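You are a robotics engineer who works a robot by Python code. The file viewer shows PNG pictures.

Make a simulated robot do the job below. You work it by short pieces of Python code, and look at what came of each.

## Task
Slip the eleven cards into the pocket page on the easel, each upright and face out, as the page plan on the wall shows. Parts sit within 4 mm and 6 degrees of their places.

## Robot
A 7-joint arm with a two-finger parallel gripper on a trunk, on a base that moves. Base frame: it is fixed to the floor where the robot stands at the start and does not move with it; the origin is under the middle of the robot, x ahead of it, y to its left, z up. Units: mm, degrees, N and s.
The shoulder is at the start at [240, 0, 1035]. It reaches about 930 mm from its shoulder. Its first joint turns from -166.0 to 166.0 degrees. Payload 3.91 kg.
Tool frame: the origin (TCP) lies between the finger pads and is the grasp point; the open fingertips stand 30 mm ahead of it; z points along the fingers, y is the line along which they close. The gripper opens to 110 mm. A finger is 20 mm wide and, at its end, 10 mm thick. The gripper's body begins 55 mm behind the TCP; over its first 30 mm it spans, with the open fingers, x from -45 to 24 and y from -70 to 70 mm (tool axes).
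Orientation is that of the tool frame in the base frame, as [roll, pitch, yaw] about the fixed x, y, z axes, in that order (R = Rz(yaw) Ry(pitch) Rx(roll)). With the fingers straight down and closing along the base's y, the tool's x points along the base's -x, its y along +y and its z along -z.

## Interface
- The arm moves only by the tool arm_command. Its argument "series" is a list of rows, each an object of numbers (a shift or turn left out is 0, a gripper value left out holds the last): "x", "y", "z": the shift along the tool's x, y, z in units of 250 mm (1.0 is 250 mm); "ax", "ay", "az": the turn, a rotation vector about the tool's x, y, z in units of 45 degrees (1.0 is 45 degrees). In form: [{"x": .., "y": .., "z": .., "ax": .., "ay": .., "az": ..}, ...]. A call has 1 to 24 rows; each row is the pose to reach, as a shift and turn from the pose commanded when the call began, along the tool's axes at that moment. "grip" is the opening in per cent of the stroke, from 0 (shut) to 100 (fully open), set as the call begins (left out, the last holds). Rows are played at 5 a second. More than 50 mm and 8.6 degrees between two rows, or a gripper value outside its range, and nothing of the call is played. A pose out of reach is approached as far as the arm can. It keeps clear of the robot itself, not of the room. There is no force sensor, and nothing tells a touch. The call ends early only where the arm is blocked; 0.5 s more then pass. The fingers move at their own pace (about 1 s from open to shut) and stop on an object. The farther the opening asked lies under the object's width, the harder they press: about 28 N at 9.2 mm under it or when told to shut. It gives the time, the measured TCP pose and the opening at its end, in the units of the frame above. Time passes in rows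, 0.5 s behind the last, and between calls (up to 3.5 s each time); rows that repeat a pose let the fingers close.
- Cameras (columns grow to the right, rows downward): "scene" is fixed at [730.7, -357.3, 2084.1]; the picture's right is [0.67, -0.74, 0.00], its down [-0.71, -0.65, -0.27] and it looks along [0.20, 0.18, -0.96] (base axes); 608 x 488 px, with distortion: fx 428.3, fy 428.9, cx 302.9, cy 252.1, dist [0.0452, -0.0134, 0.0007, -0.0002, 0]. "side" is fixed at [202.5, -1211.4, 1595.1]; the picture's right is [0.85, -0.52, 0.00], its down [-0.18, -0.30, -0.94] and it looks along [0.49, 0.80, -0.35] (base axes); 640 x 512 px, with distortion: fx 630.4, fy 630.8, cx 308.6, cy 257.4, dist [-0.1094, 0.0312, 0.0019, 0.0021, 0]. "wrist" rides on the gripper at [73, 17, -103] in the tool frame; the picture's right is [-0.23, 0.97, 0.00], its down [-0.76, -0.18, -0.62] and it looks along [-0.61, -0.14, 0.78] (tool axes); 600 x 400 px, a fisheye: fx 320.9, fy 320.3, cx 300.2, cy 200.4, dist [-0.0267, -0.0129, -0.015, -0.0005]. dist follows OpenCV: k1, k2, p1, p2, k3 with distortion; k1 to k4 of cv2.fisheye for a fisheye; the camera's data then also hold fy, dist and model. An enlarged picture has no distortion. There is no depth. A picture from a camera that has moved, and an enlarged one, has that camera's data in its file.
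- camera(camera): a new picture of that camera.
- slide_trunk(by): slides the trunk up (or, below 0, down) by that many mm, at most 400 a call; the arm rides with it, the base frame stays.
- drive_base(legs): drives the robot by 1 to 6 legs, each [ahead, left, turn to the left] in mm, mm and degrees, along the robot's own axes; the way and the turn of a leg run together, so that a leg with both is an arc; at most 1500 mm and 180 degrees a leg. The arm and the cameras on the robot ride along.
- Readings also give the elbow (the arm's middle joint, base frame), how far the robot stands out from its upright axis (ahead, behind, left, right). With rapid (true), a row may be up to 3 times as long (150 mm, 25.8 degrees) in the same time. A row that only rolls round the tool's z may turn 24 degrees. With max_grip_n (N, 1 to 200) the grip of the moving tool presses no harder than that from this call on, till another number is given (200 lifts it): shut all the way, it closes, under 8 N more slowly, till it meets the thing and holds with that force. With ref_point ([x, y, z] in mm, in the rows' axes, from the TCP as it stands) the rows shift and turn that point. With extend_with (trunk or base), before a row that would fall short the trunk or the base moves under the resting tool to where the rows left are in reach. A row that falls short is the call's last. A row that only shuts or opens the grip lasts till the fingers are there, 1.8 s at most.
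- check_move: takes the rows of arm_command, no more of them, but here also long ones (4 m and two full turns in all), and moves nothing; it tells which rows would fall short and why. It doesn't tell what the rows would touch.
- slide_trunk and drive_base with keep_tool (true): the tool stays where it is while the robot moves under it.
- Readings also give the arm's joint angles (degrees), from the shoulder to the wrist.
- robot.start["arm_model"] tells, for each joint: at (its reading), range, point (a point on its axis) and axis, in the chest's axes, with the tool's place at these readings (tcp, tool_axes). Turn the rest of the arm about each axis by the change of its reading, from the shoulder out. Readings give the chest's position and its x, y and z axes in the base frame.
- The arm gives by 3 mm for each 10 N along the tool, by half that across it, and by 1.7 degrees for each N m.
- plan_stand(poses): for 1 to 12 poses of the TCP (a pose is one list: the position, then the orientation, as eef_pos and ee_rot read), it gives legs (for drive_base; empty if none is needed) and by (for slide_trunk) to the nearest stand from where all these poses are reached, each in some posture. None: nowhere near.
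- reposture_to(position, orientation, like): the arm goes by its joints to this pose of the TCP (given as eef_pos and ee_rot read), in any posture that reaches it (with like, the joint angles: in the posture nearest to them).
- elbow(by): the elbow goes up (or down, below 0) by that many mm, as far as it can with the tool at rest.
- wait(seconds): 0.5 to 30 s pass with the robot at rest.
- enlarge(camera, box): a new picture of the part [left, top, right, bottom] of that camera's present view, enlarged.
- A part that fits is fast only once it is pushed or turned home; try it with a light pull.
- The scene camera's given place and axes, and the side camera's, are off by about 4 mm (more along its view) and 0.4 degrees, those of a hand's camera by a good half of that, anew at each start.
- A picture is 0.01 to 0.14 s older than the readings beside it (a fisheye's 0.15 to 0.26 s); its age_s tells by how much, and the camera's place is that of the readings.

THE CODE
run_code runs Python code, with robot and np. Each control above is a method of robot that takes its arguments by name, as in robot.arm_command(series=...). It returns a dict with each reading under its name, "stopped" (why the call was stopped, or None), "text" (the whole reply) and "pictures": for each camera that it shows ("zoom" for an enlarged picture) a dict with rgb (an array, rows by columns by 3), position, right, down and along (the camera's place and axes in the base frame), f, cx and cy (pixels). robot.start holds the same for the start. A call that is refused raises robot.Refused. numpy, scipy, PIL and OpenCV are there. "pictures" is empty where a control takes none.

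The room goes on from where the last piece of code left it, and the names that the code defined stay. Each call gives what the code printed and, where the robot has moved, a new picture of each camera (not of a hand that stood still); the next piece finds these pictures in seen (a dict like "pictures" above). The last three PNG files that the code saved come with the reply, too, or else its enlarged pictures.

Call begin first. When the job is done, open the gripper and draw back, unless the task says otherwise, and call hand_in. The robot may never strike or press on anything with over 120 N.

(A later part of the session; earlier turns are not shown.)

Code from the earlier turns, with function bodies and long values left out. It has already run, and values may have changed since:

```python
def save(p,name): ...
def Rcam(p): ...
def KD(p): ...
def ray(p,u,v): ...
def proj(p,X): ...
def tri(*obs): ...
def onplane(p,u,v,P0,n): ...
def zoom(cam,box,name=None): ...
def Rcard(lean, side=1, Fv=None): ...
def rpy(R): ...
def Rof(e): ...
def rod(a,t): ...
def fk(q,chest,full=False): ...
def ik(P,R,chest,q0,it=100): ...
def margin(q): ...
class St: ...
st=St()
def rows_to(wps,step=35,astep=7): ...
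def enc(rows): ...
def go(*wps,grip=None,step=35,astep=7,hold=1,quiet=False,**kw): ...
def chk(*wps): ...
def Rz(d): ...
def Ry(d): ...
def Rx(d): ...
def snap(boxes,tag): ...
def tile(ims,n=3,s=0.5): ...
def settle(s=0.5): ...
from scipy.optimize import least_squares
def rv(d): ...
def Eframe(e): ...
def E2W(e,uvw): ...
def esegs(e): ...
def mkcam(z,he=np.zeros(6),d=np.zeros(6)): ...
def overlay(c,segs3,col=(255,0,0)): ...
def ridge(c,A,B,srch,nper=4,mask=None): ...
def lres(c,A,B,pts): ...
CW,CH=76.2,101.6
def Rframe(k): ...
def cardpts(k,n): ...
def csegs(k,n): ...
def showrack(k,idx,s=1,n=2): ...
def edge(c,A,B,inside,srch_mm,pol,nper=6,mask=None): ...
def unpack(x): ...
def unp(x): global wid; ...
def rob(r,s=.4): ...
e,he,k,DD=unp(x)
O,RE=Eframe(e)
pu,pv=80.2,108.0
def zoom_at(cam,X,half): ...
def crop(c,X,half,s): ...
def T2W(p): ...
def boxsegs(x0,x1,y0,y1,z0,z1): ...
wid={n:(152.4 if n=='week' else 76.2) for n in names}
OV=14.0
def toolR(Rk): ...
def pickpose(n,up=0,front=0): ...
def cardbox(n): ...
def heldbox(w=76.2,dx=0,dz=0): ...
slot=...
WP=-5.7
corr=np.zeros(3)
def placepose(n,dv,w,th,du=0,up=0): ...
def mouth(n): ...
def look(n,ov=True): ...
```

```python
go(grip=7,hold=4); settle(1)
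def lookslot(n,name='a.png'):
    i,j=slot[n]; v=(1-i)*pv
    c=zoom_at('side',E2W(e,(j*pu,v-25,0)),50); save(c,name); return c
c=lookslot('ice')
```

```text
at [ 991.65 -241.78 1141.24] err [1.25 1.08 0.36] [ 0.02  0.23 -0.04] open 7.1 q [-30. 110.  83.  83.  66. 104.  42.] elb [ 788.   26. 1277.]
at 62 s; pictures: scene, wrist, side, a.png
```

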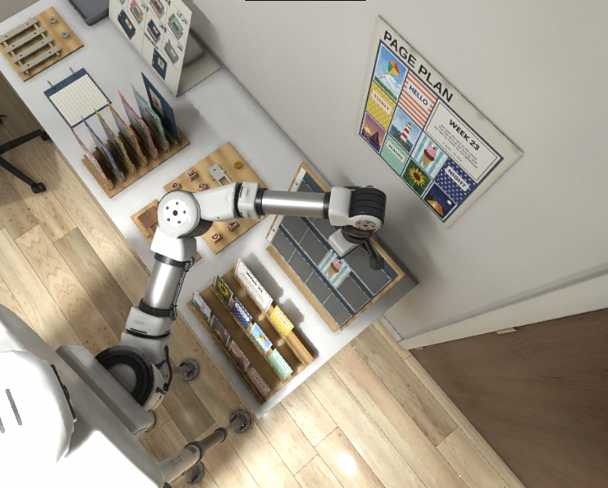

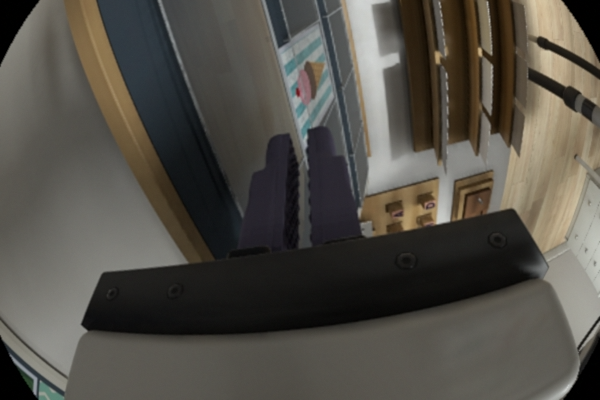

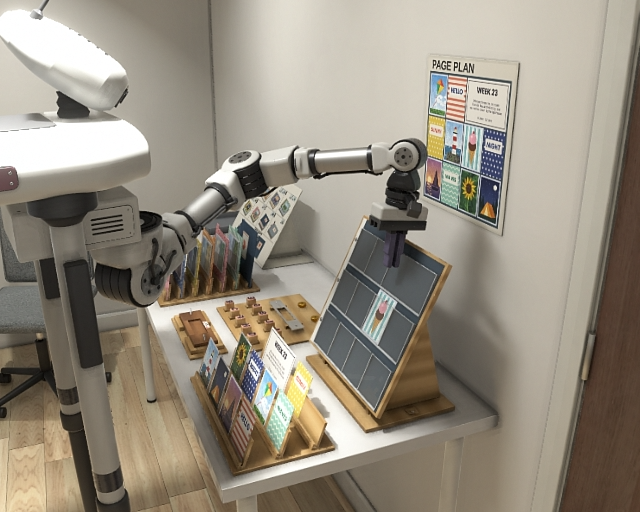

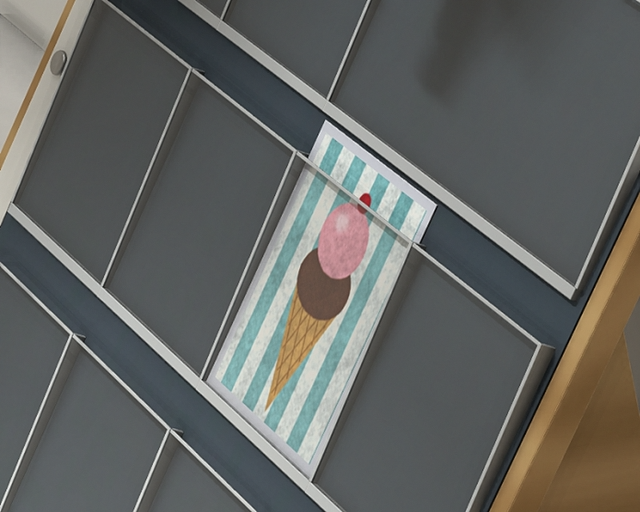

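```python
TH={0:18,1:18,2:23}
def retreat(d=50):
    go((st.P+RE[:,2]*d,st.R),step=20,quiet=True)
def pick(n,front=0.3):
    s_=robot.check_move(series=enc([pickpose(n,100),pickpose(n)]))['text']
    if 'every row is in reach' not in s_: print(s_); raise RuntimeError('reach')
    go(pickpose(n,100),grip=16,step=30,astep=5,quiet=True); go(pickpose(n,24,front),step=20,quiet=True)
    go(pickpose(n,0,front),step=8,grip=12); r=go(grip=0,hold=2,max_grip_n=20,quiet=True); r=settle(); print('grip',r['opening'])
    go(pickpose(n,20,front),step=7,quiet=True); go(pickpose(n,135,front),step=25,quiet=True)
def hover(n):
    th=TH[slot[n][0]]
    s_=robot.check_move(series=enc([placepose(n,15,40,th),placepose(n,5,-5,th),placepose(n,-9,-5,th)]))['text']
    if 'every row is in reach' not in s_: print(s_); raise RuntimeError('reach')
    go(placepose(n,15,40,th),step=25,astep=5,quiet=True); go(placepose(n,8,2,th),step=10,quiet=True); go(placepose(n,5,-4.0,th),step=3); settle()
    return look(n)
def insert(n,dv=-8.5,w=-5.1,du=0):
    th=TH[slot[n][0]]
    go(placepose(n,4,w+.2,th,du),step=2.5,quiet=True); go(placepose(n,dv,w,th,du),step=2.5); settle(); return look(n)
def release(n,name='c.png'):
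    go(grip=7,hold=4,quiet=True); settle(1); return lookslot(n,name)
retreat(); pick('sunny'); cw,c=hover('sunny')
```

```text
at [ 800.5  -215.63  927.02] err [-0.7  -0.27 -0.12] [-0.26 -0.08 -0.13] open 12.6 q [-44.  95.  98. 122.  72.  88.  23.] elb [ 762.  114. 1181.]
grip 0.0
at [1021.55  -84.13 1153.99] err [ 1.15 -0.67  0.91] [-0.22 -0.03 -0.04] open 0.0 q [-43. 108.  81.  78.  70. 108.  60.] elb [ 748.  102. 1275.]
at 77 s; pictures: scene, wrist, side, a.png, b.png
```

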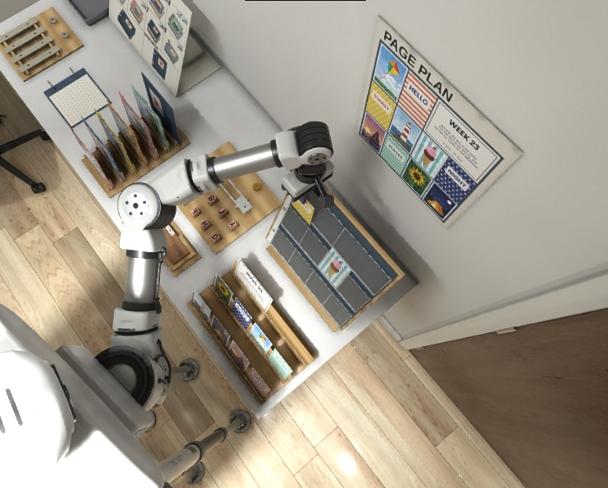

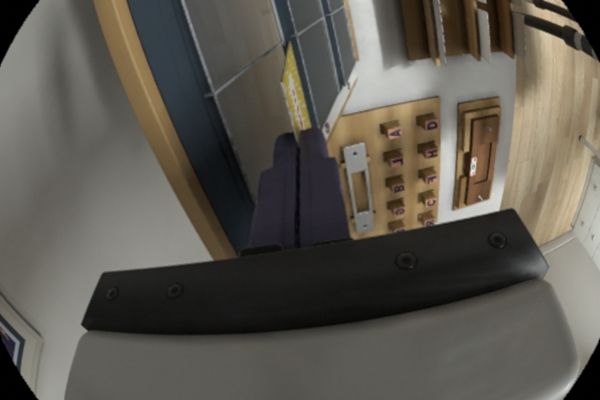

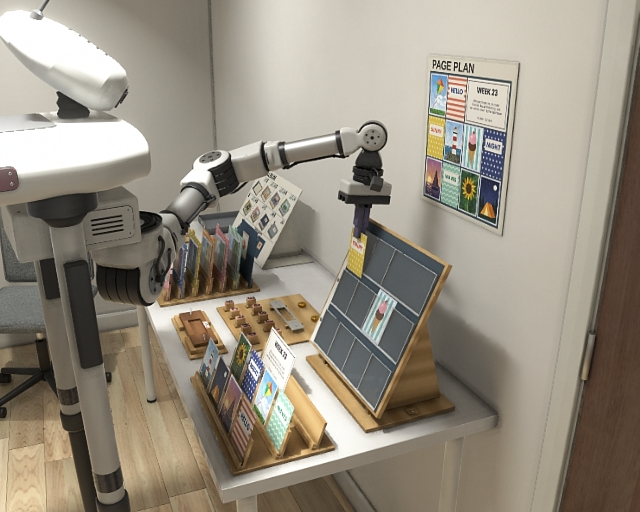

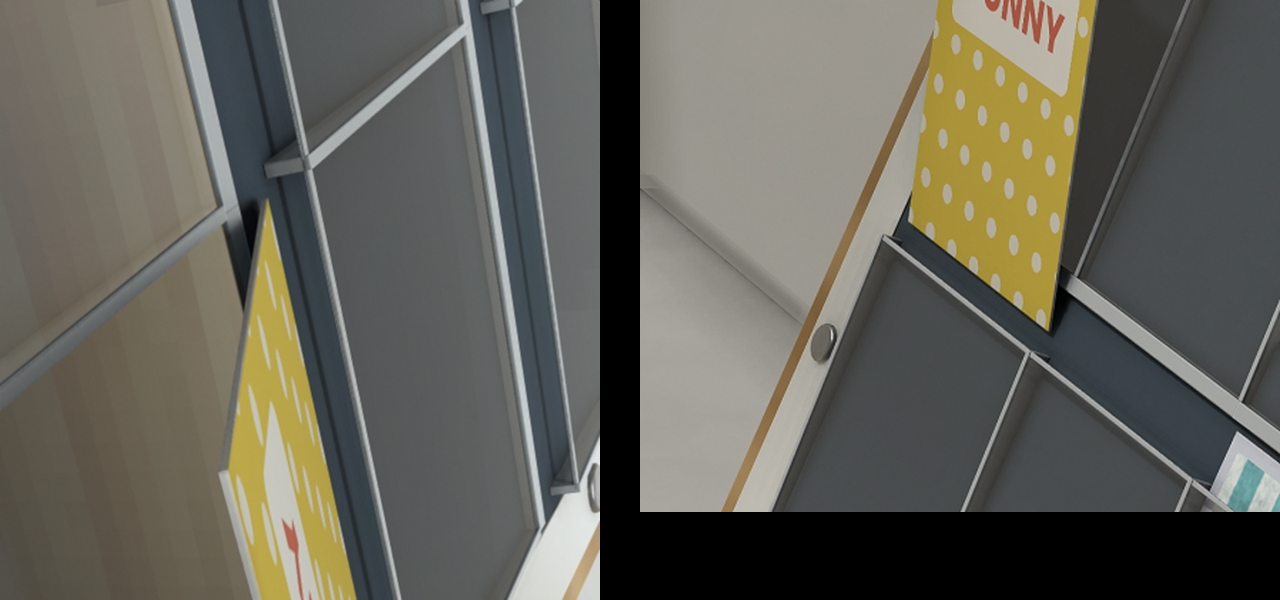

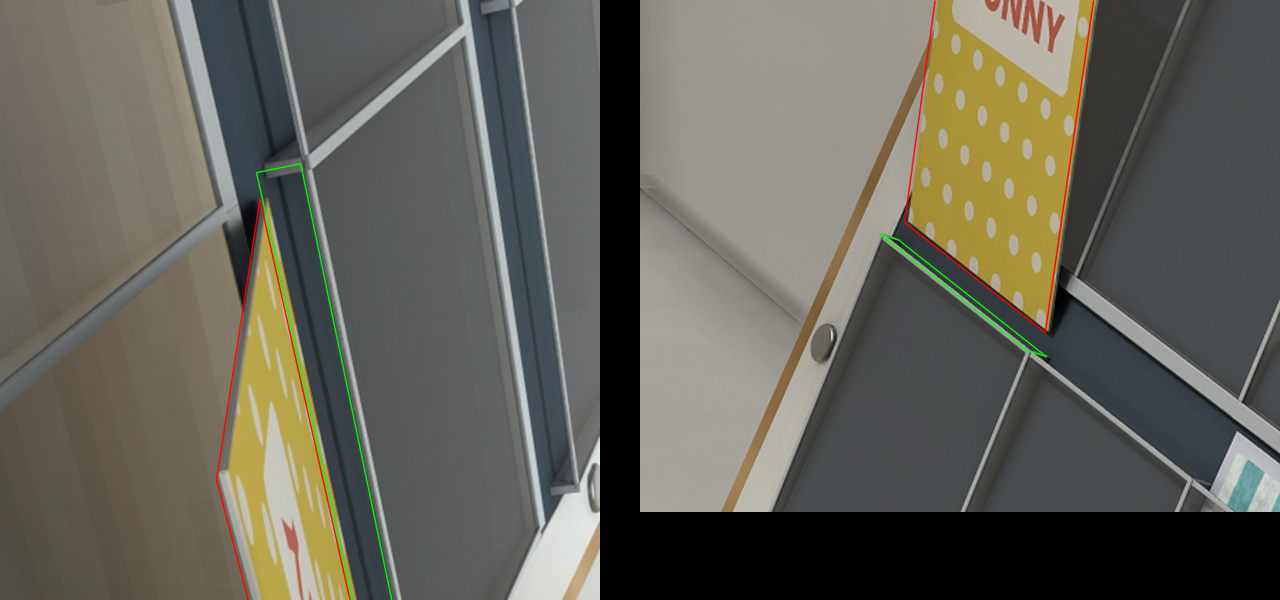

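```python
def offs(cw,n):
    # offset (mm) of the seen lip and right divider against the model, in u and w
    i,j=slot[n]; v=(1-i)*pv; b=j*pu+(pu if n=='week' else pu/2)
    segs=[((b-22,v,0),(b-5,v,0)),((b,v-8,-.3),(b,v-45,-1.7))]
    ob=[(a,b_,np.array(ridge(cw,E2W(e,a),E2W(e,b_),16))) for a,b_ in segs]
    if any(len(o[2])==0 for o in ob): return None
    s=least_squares(lambda d:np.concatenate([lres(cw,E2W(e,np.add(a,[d[0],0,d[1]])),E2W(e,np.add(b_,[d[0],0,d[1]])),p) for a,b_,p in ob]),[0,0],loss='soft_l1')
    return s.x
print(offs(cw,'sunny'))
cw,c=insert('sunny',w=-4.4); print(offs(cw,'sunny'))
```

```text
[-0.23  1.  ]
at [1016.28  -83.28 1141.58] err [ 2.32 -0.22  0.42] [-0.22 -0.03 -0.04] open 0.0 q [-45. 107.  81.  81.  70. 107.  59.] elb [ 749.  106. 1268.]
[-0.47  1.31]
at 80 s; pictures: scene, wrist, side, a.png, b.png
```

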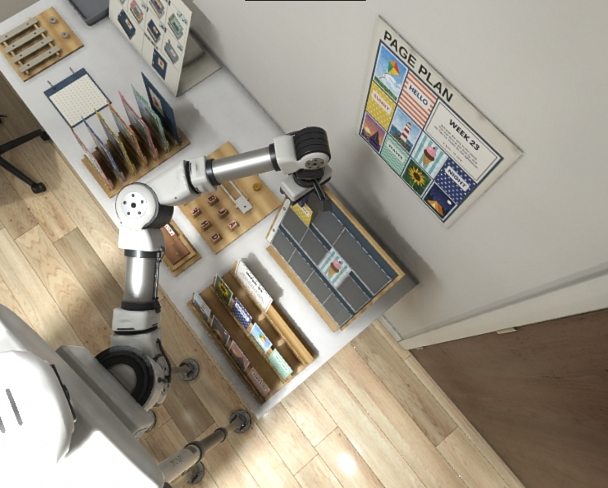

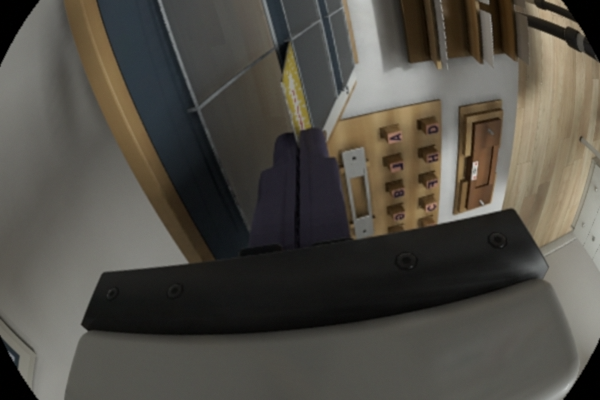

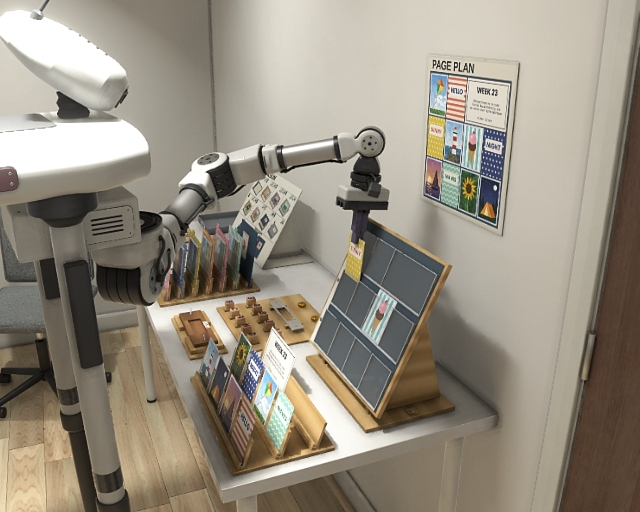

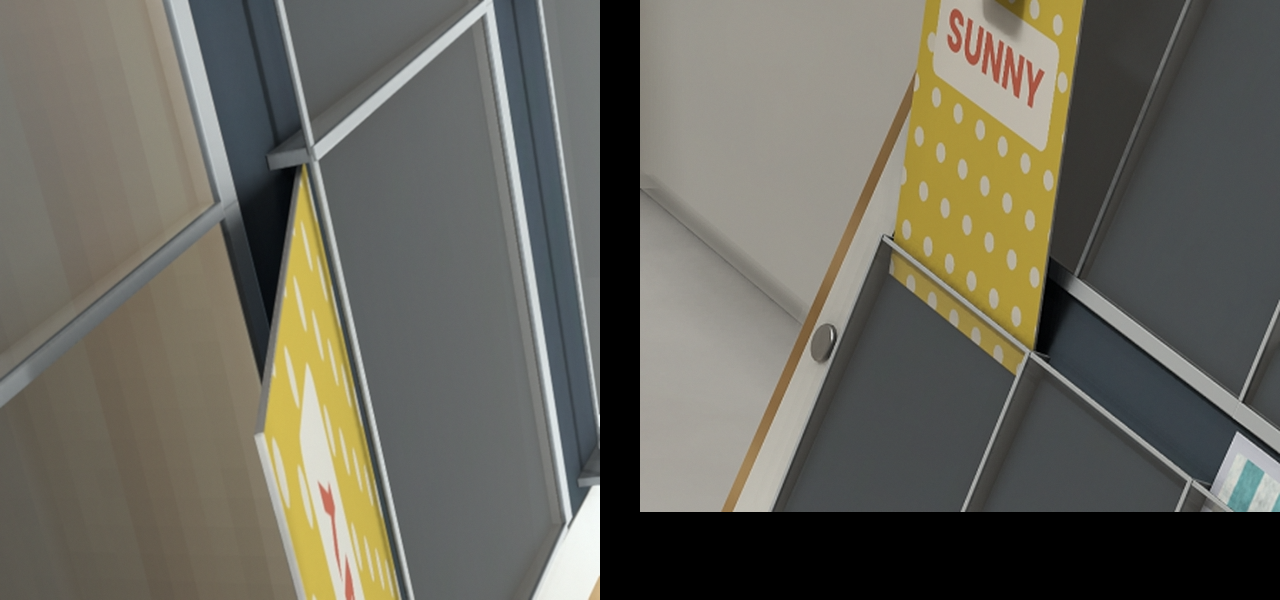

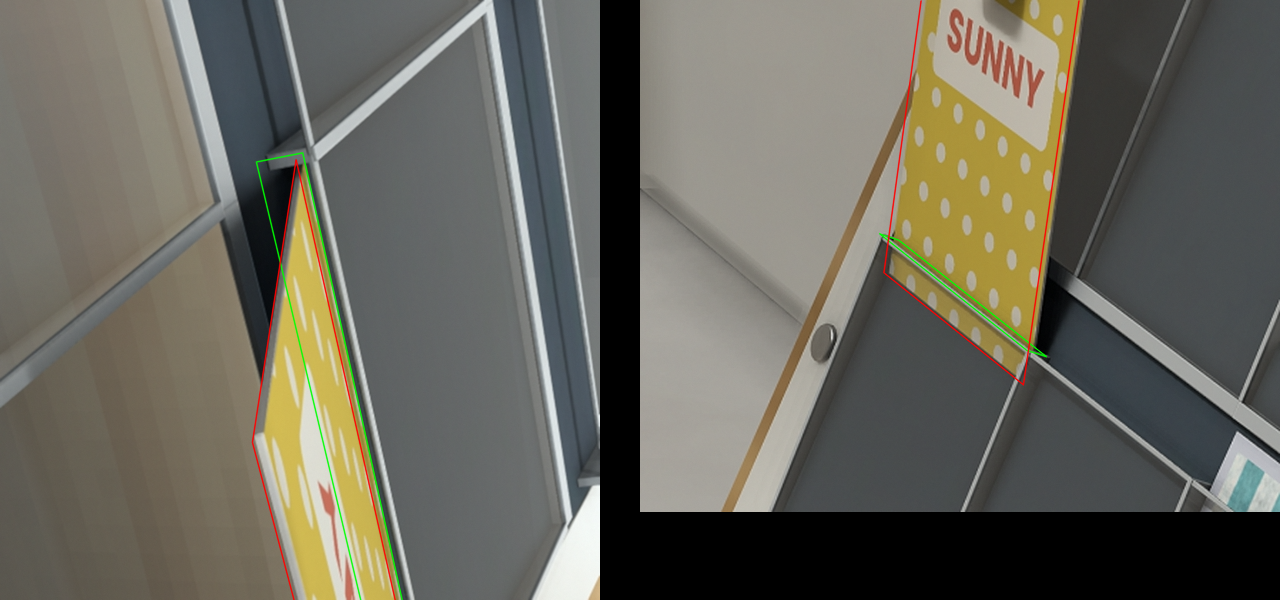

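```python
release('sunny')
retreat(); pick('night'); cw,c=hover('night'); print(offs(cw,'night'))
```

```text
at [ 740.54 -115.91  926.93] err [ 1.96 -1.09  0.97] [-0.04  0.08 -0.13] open 13.4 q [-64.  94.  98. 136.  75.  91.  29.] elb [ 667.  201. 1175.]
grip 0.5
at [ 983.66 -321.73 1153.92] err [ 2.44 -0.97 -1.72] [ 0.06 -0.18  0.16] open 0.4 q [-19. 111.  85.  77.  65. 104.  37.] elb [ 806.  -35. 1286.]
[-0.83  0.98]
at 103 s; pictures: scene, wrist, side, c.png, a.png, b.png
```

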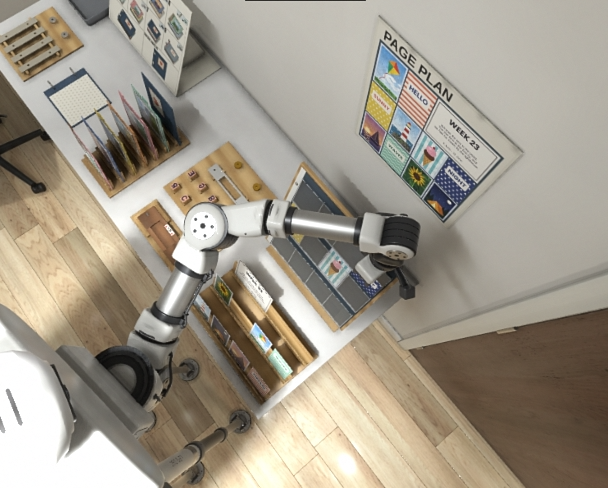

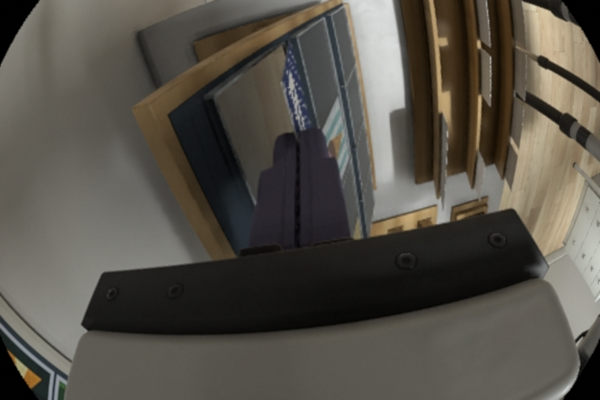

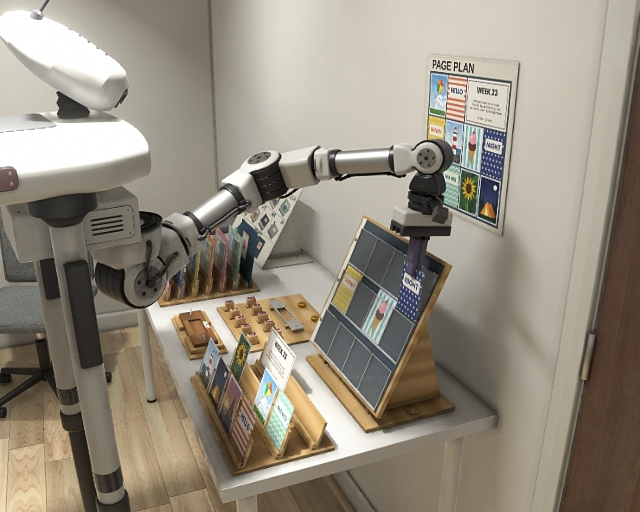

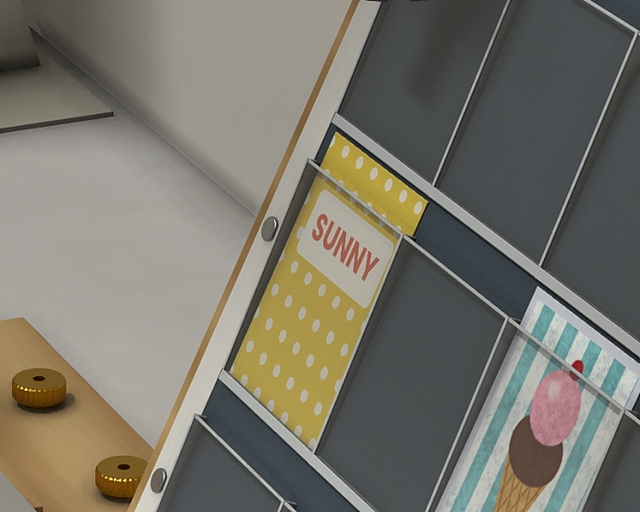

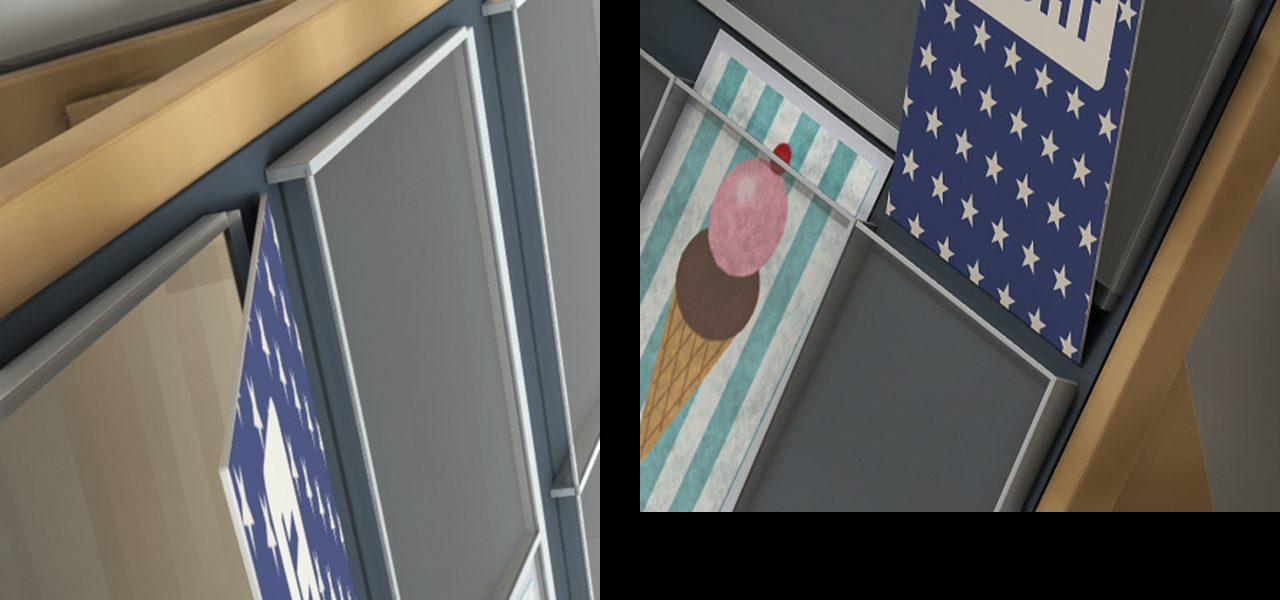

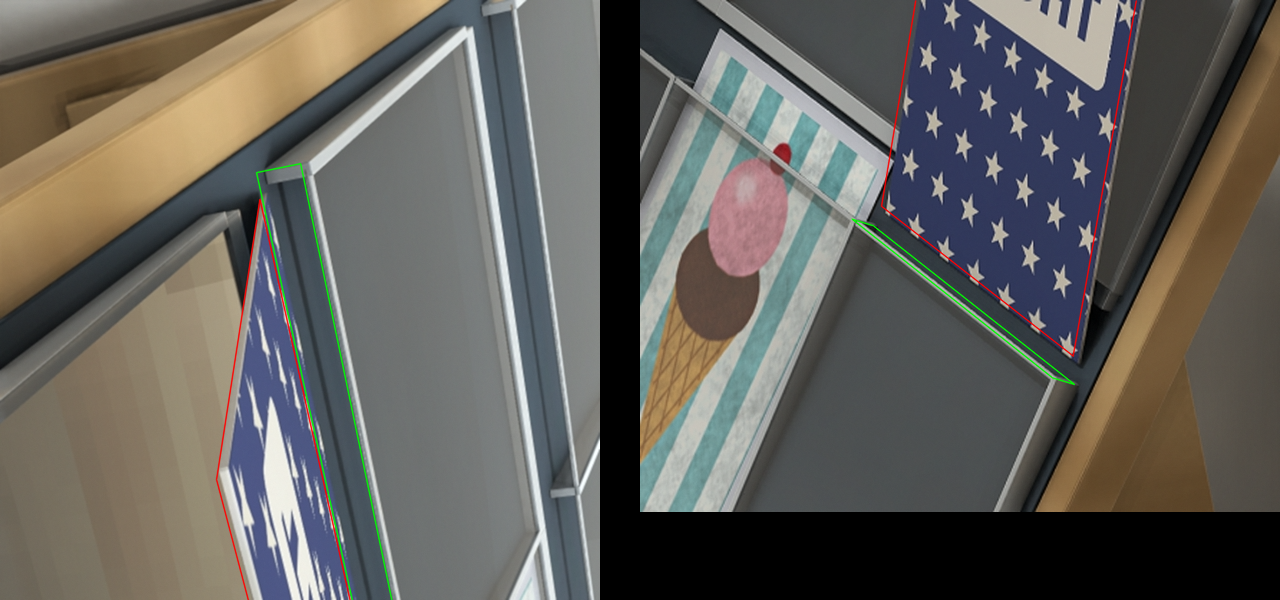

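```python
go(placepose('night',4.5,-3.6,18,du=-1.2),step=2); settle(); cw,c=look('night'); print(offs(cw,'night'))
```

```text
at [ 983.28 -320.45 1153.63] err [ 1.22 -1.85 -0.23] [ 0.06 -0.18  0.06] open 0.4 q [-19. 111.  85.  77.  65. 104.  37.] elb [ 807.  -34. 1288.]
None
at 104 s; pictures: scene, wrist, side, a.png, b.png
```

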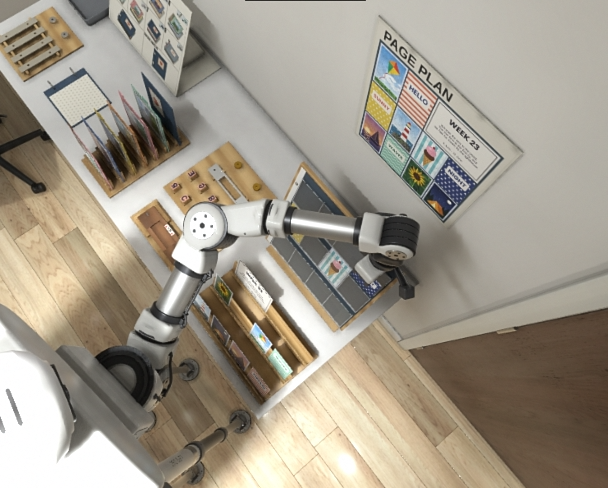

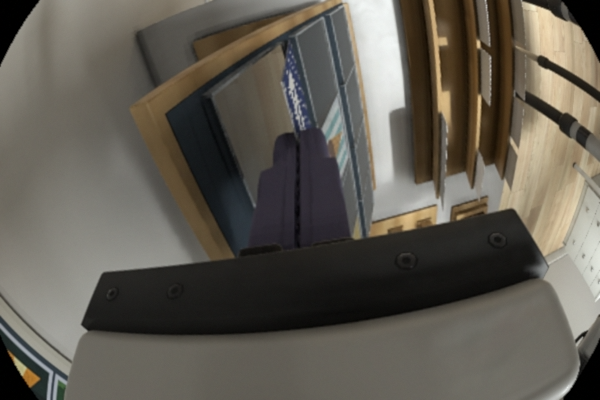

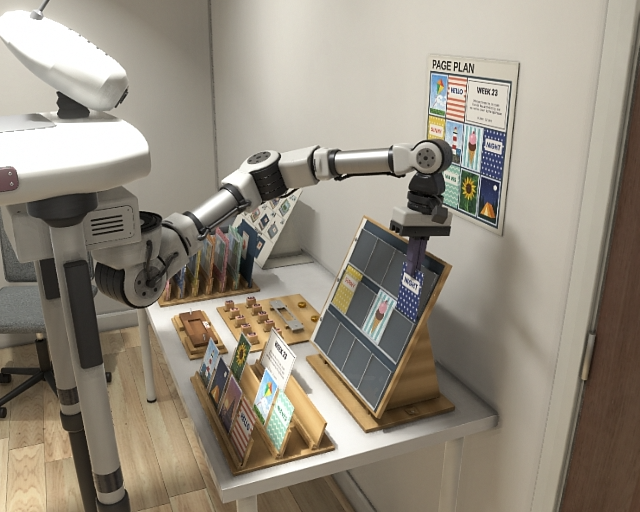

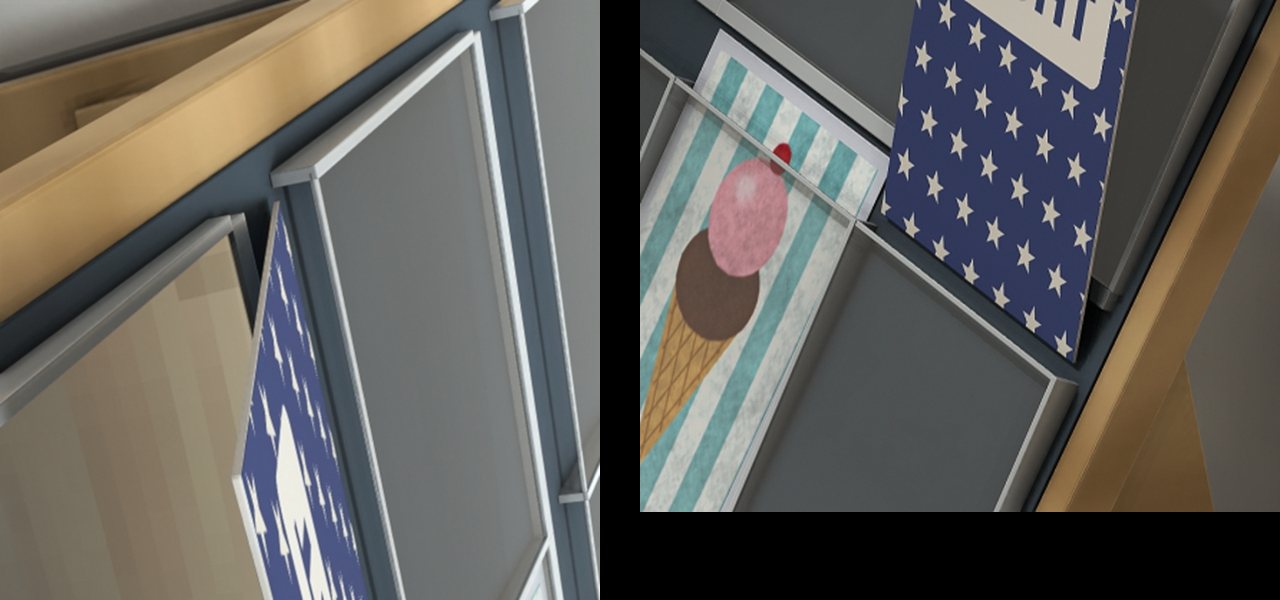

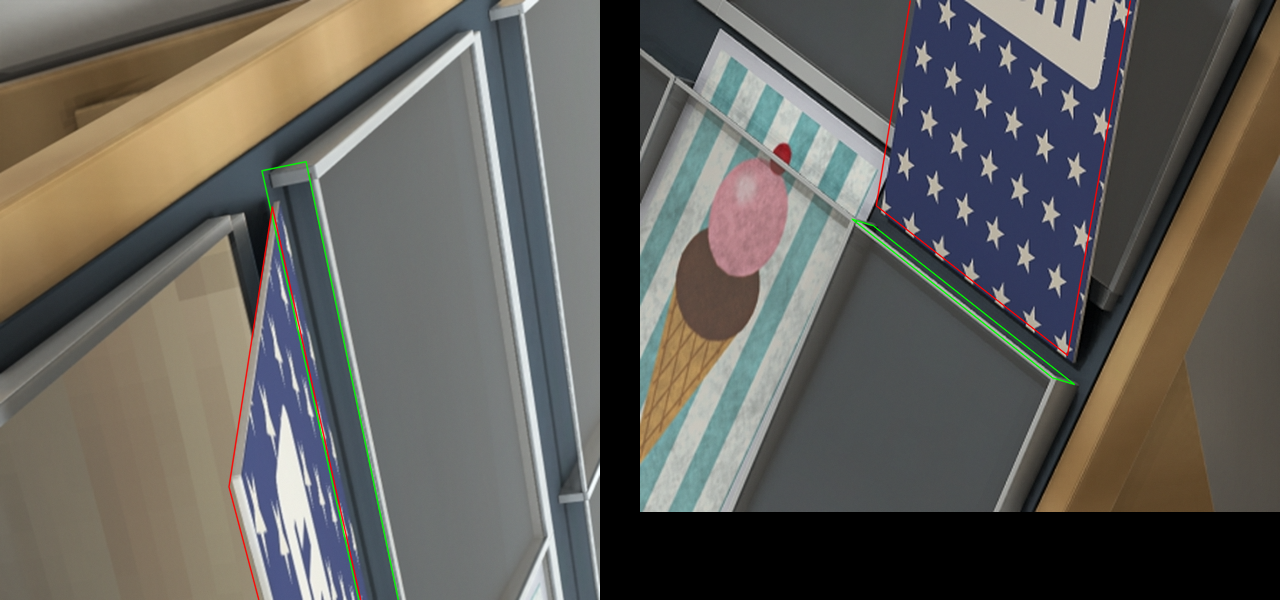

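```python
cw,c=insert('night',dv=-8,w=-4.1,du=-1.4); print(offs(cw,'night'))
```

```text
at [ 978.55 -319.49 1142.09] err [ 1.75 -1.21  0.61] [ 0.06 -0.18  0.06] open 0.4 q [-20. 110.  85.  80.  65. 102.  36.] elb [ 808.  -28. 1281.]
[-0.75  0.62]
at 106 s; pictures: scene, wrist, side, a.png, b.png
```

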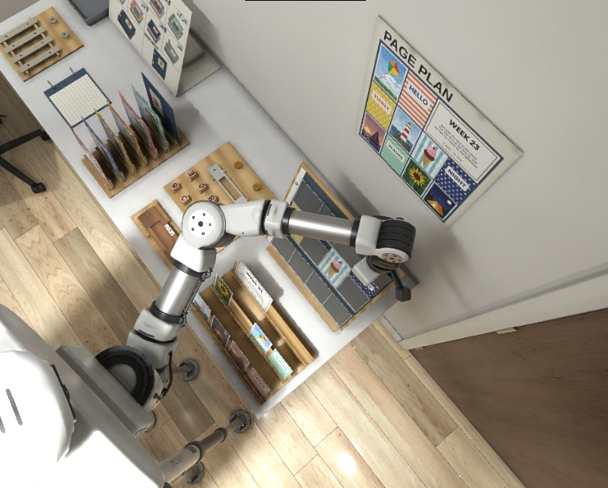

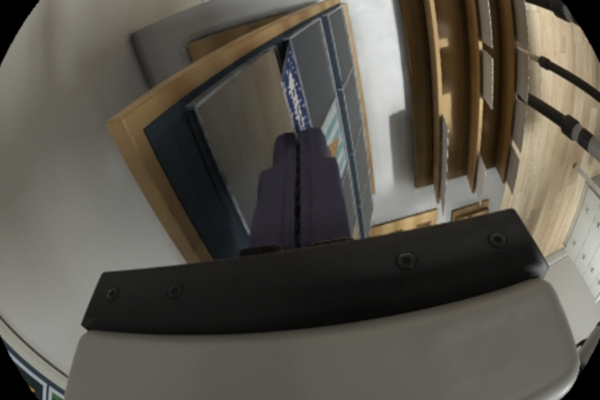

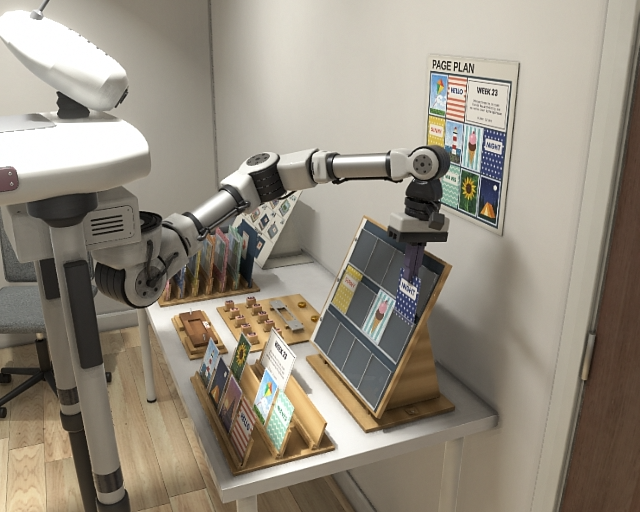

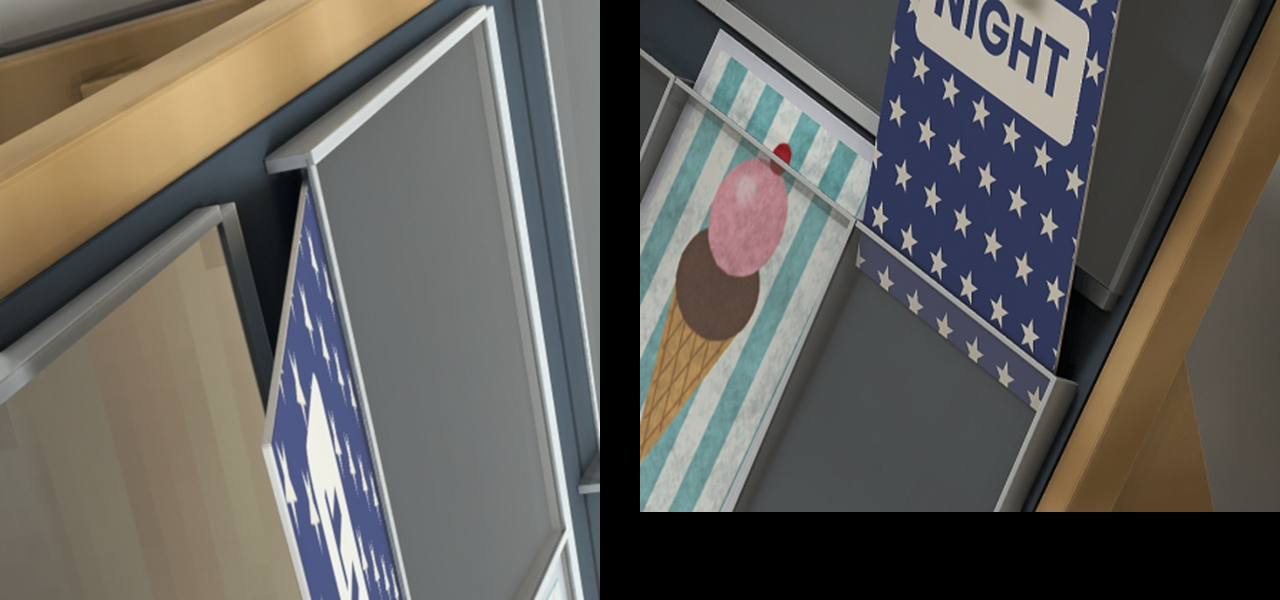

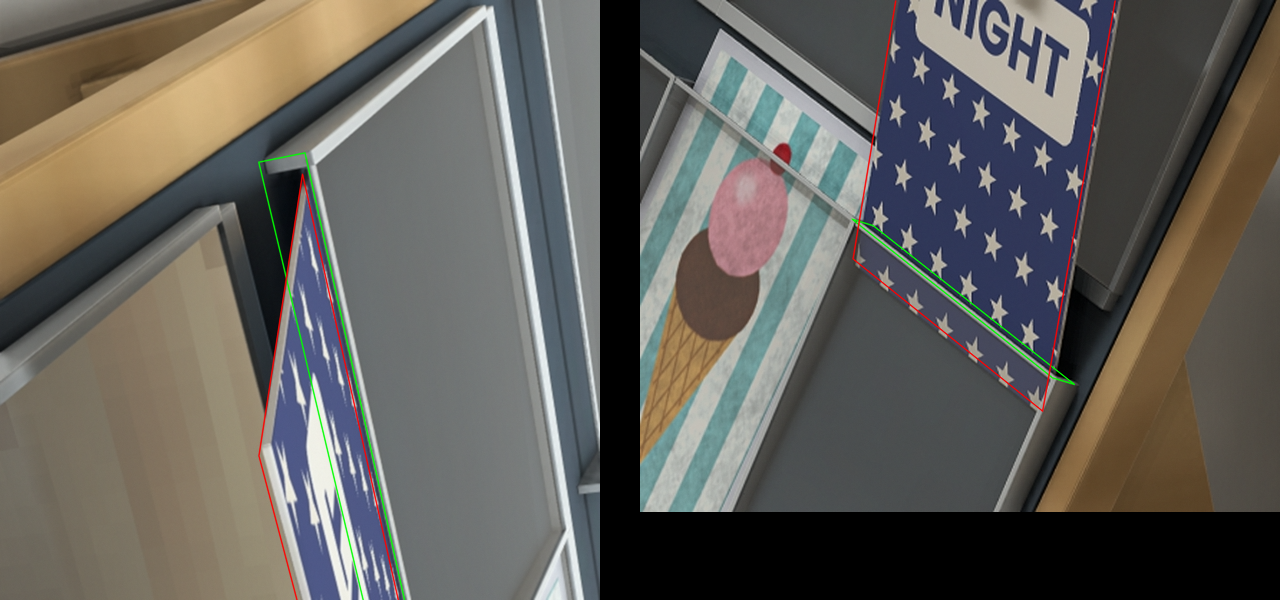

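```python
release('night')
retreat(); pick('light'); cw,c=hover('light'); print(offs(cw,'light'))
```

```text
at [680.7  -15.38 926.85] err [ 1.6  -0.12 -1.45] [-0.08 -0.21  0.07] open 13.4 q [-88.  97. 100. 145.  80.  92.  44.] elb [ 527.  244. 1195.]
grip 0.4
at [1008.92 -163.33 1153.96] err [ 1.38  0.23 -0.16] [-0.19  0.16 -0.14] open 0.4 q [-37. 112.  85.  81.  64. 104.  52.] elb [ 763.   64. 1296.]
[-0.3   0.43]
at 130 s; pictures: scene, wrist, side, c.png, a.png, b.png
```

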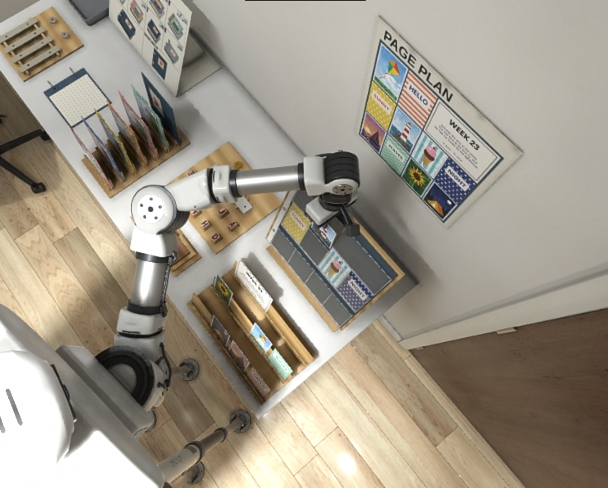

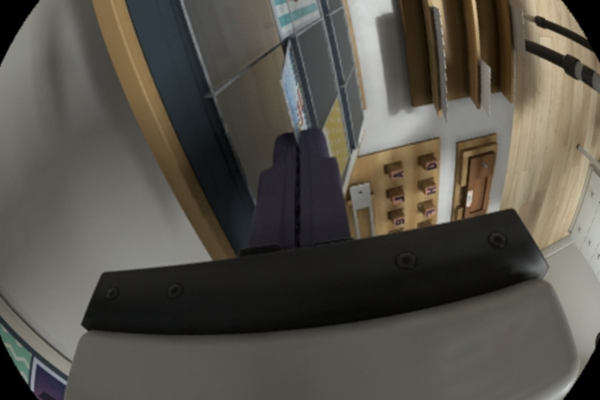

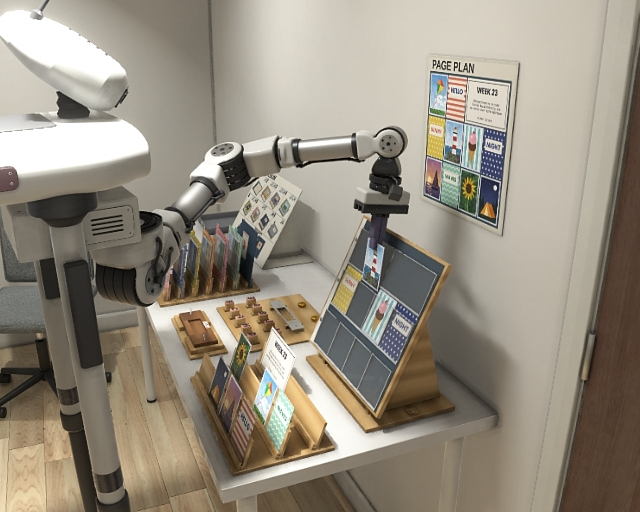

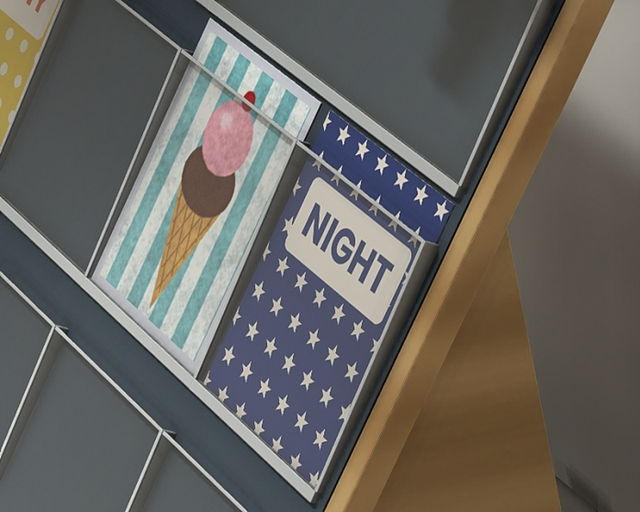

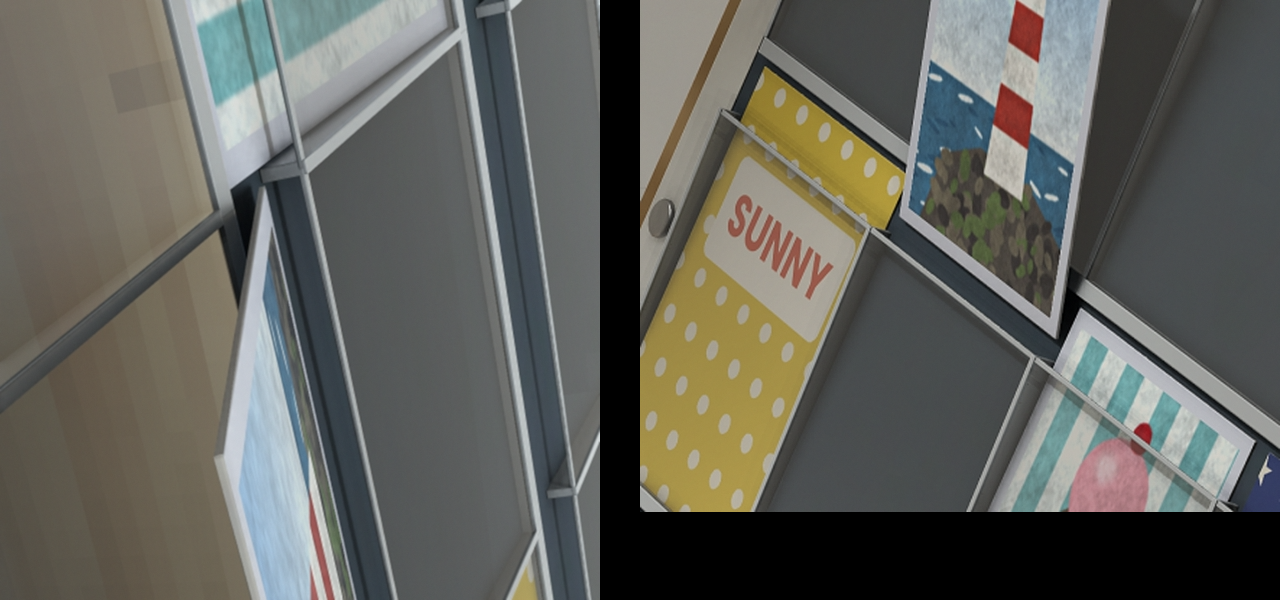

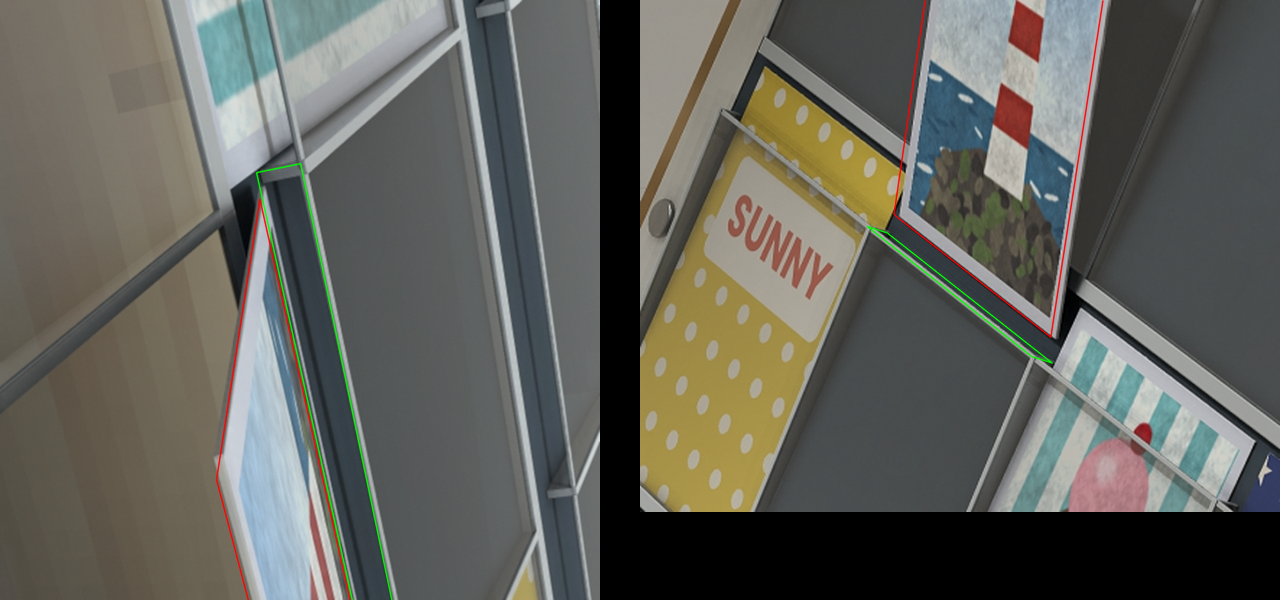

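```python
go(placepose('light',4.5,-4.0,18,du=-2.0),step=2); settle(); cw,c=look('light'); print(offs(cw,'light'))
```

```text
at [1009.02 -161.32 1153.51] err [ 1.68 -0.08  1.09] [-0.21  0.06 -0.14] open 0.4 q [-38. 112.  85.  81.  64. 104.  53.] elb [ 767.   64. 1293.]
[-0.18  0.42]
at 131 s; pictures: scene, wrist, side, a.png, b.png
```

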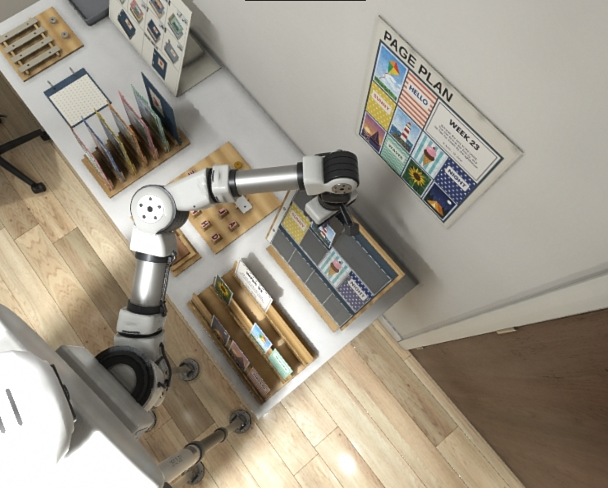

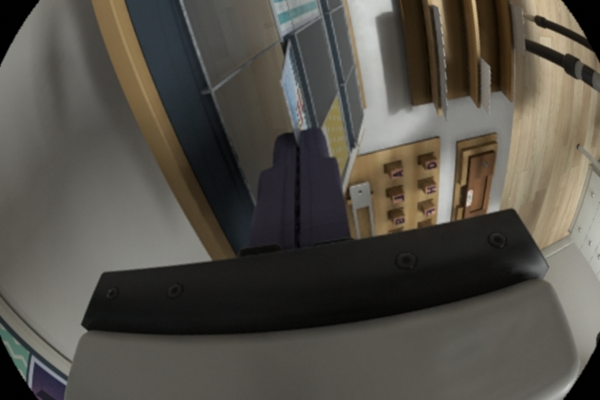

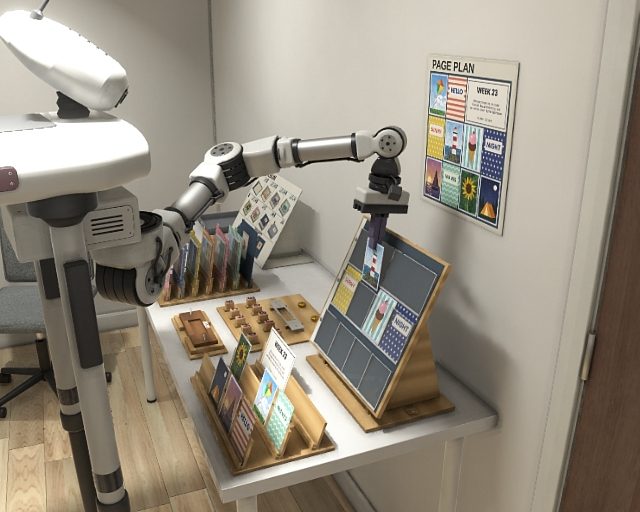

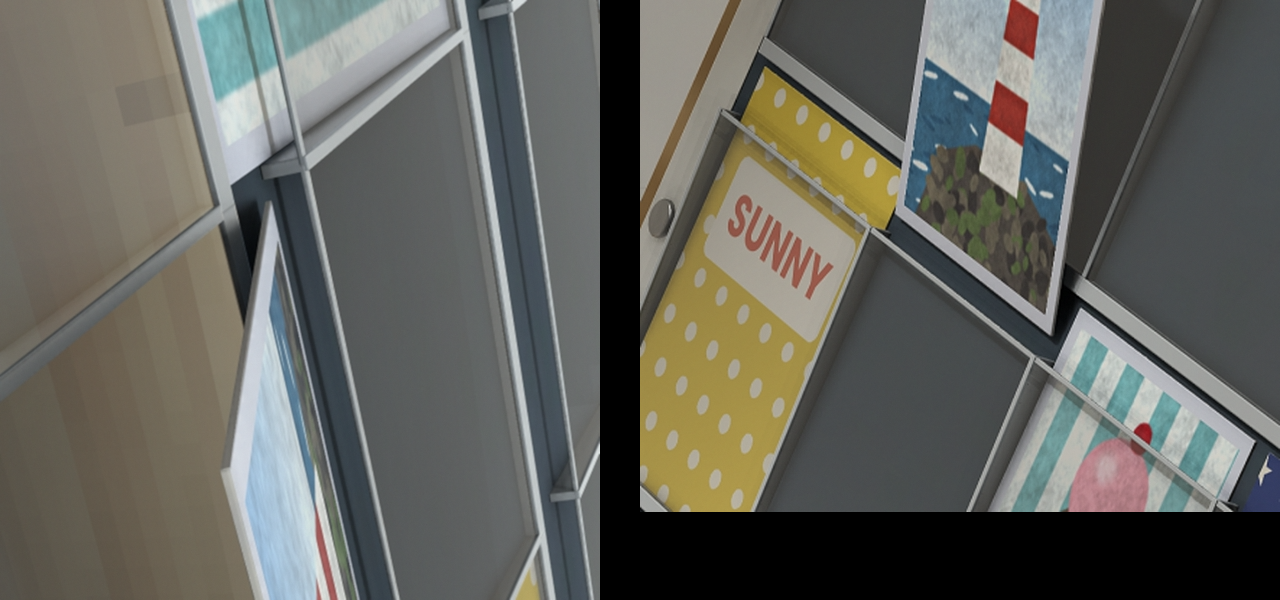

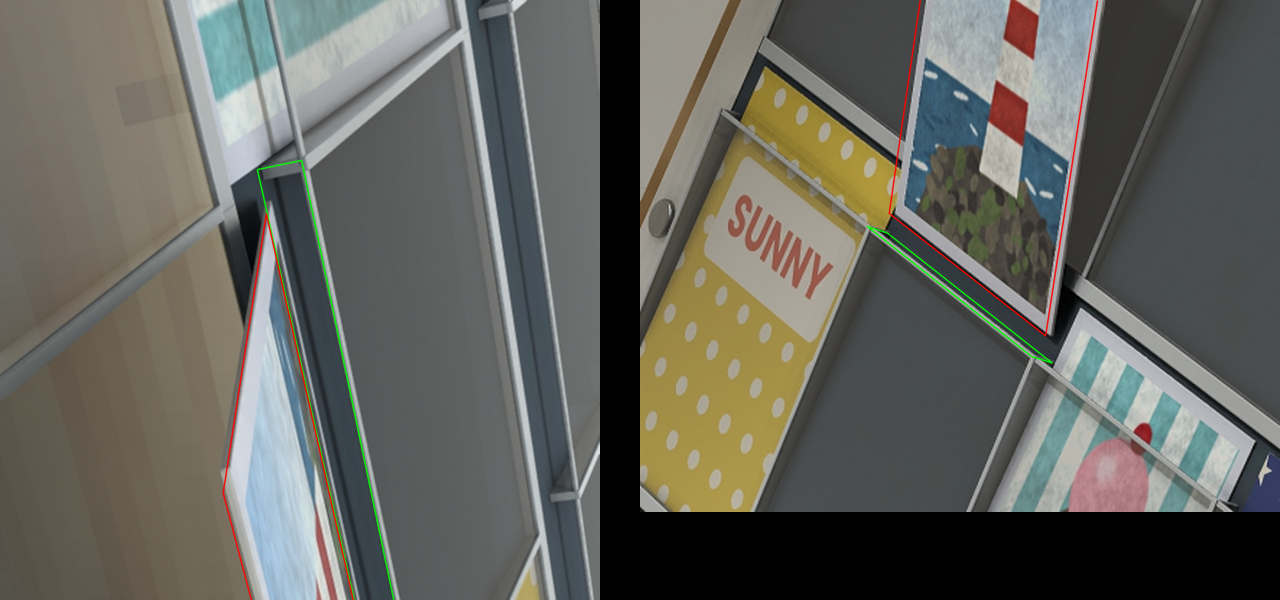

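```python
cw,c=insert('light',dv=-9,w=-4.6,du=-1.8); print(offs(cw,'light'))
```

```text
at [1003.9  -160.7  1141.02] err [ 2.    0.1  -0.92] [-0.21  0.06 -0.14] open 0.4 q [-39. 112.  86.  83.  64. 102.  52.] elb [ 759.   70. 1295.]
[0.01 0.57]
at 134 s; pictures: scene, wrist, side, a.png, b.png
```

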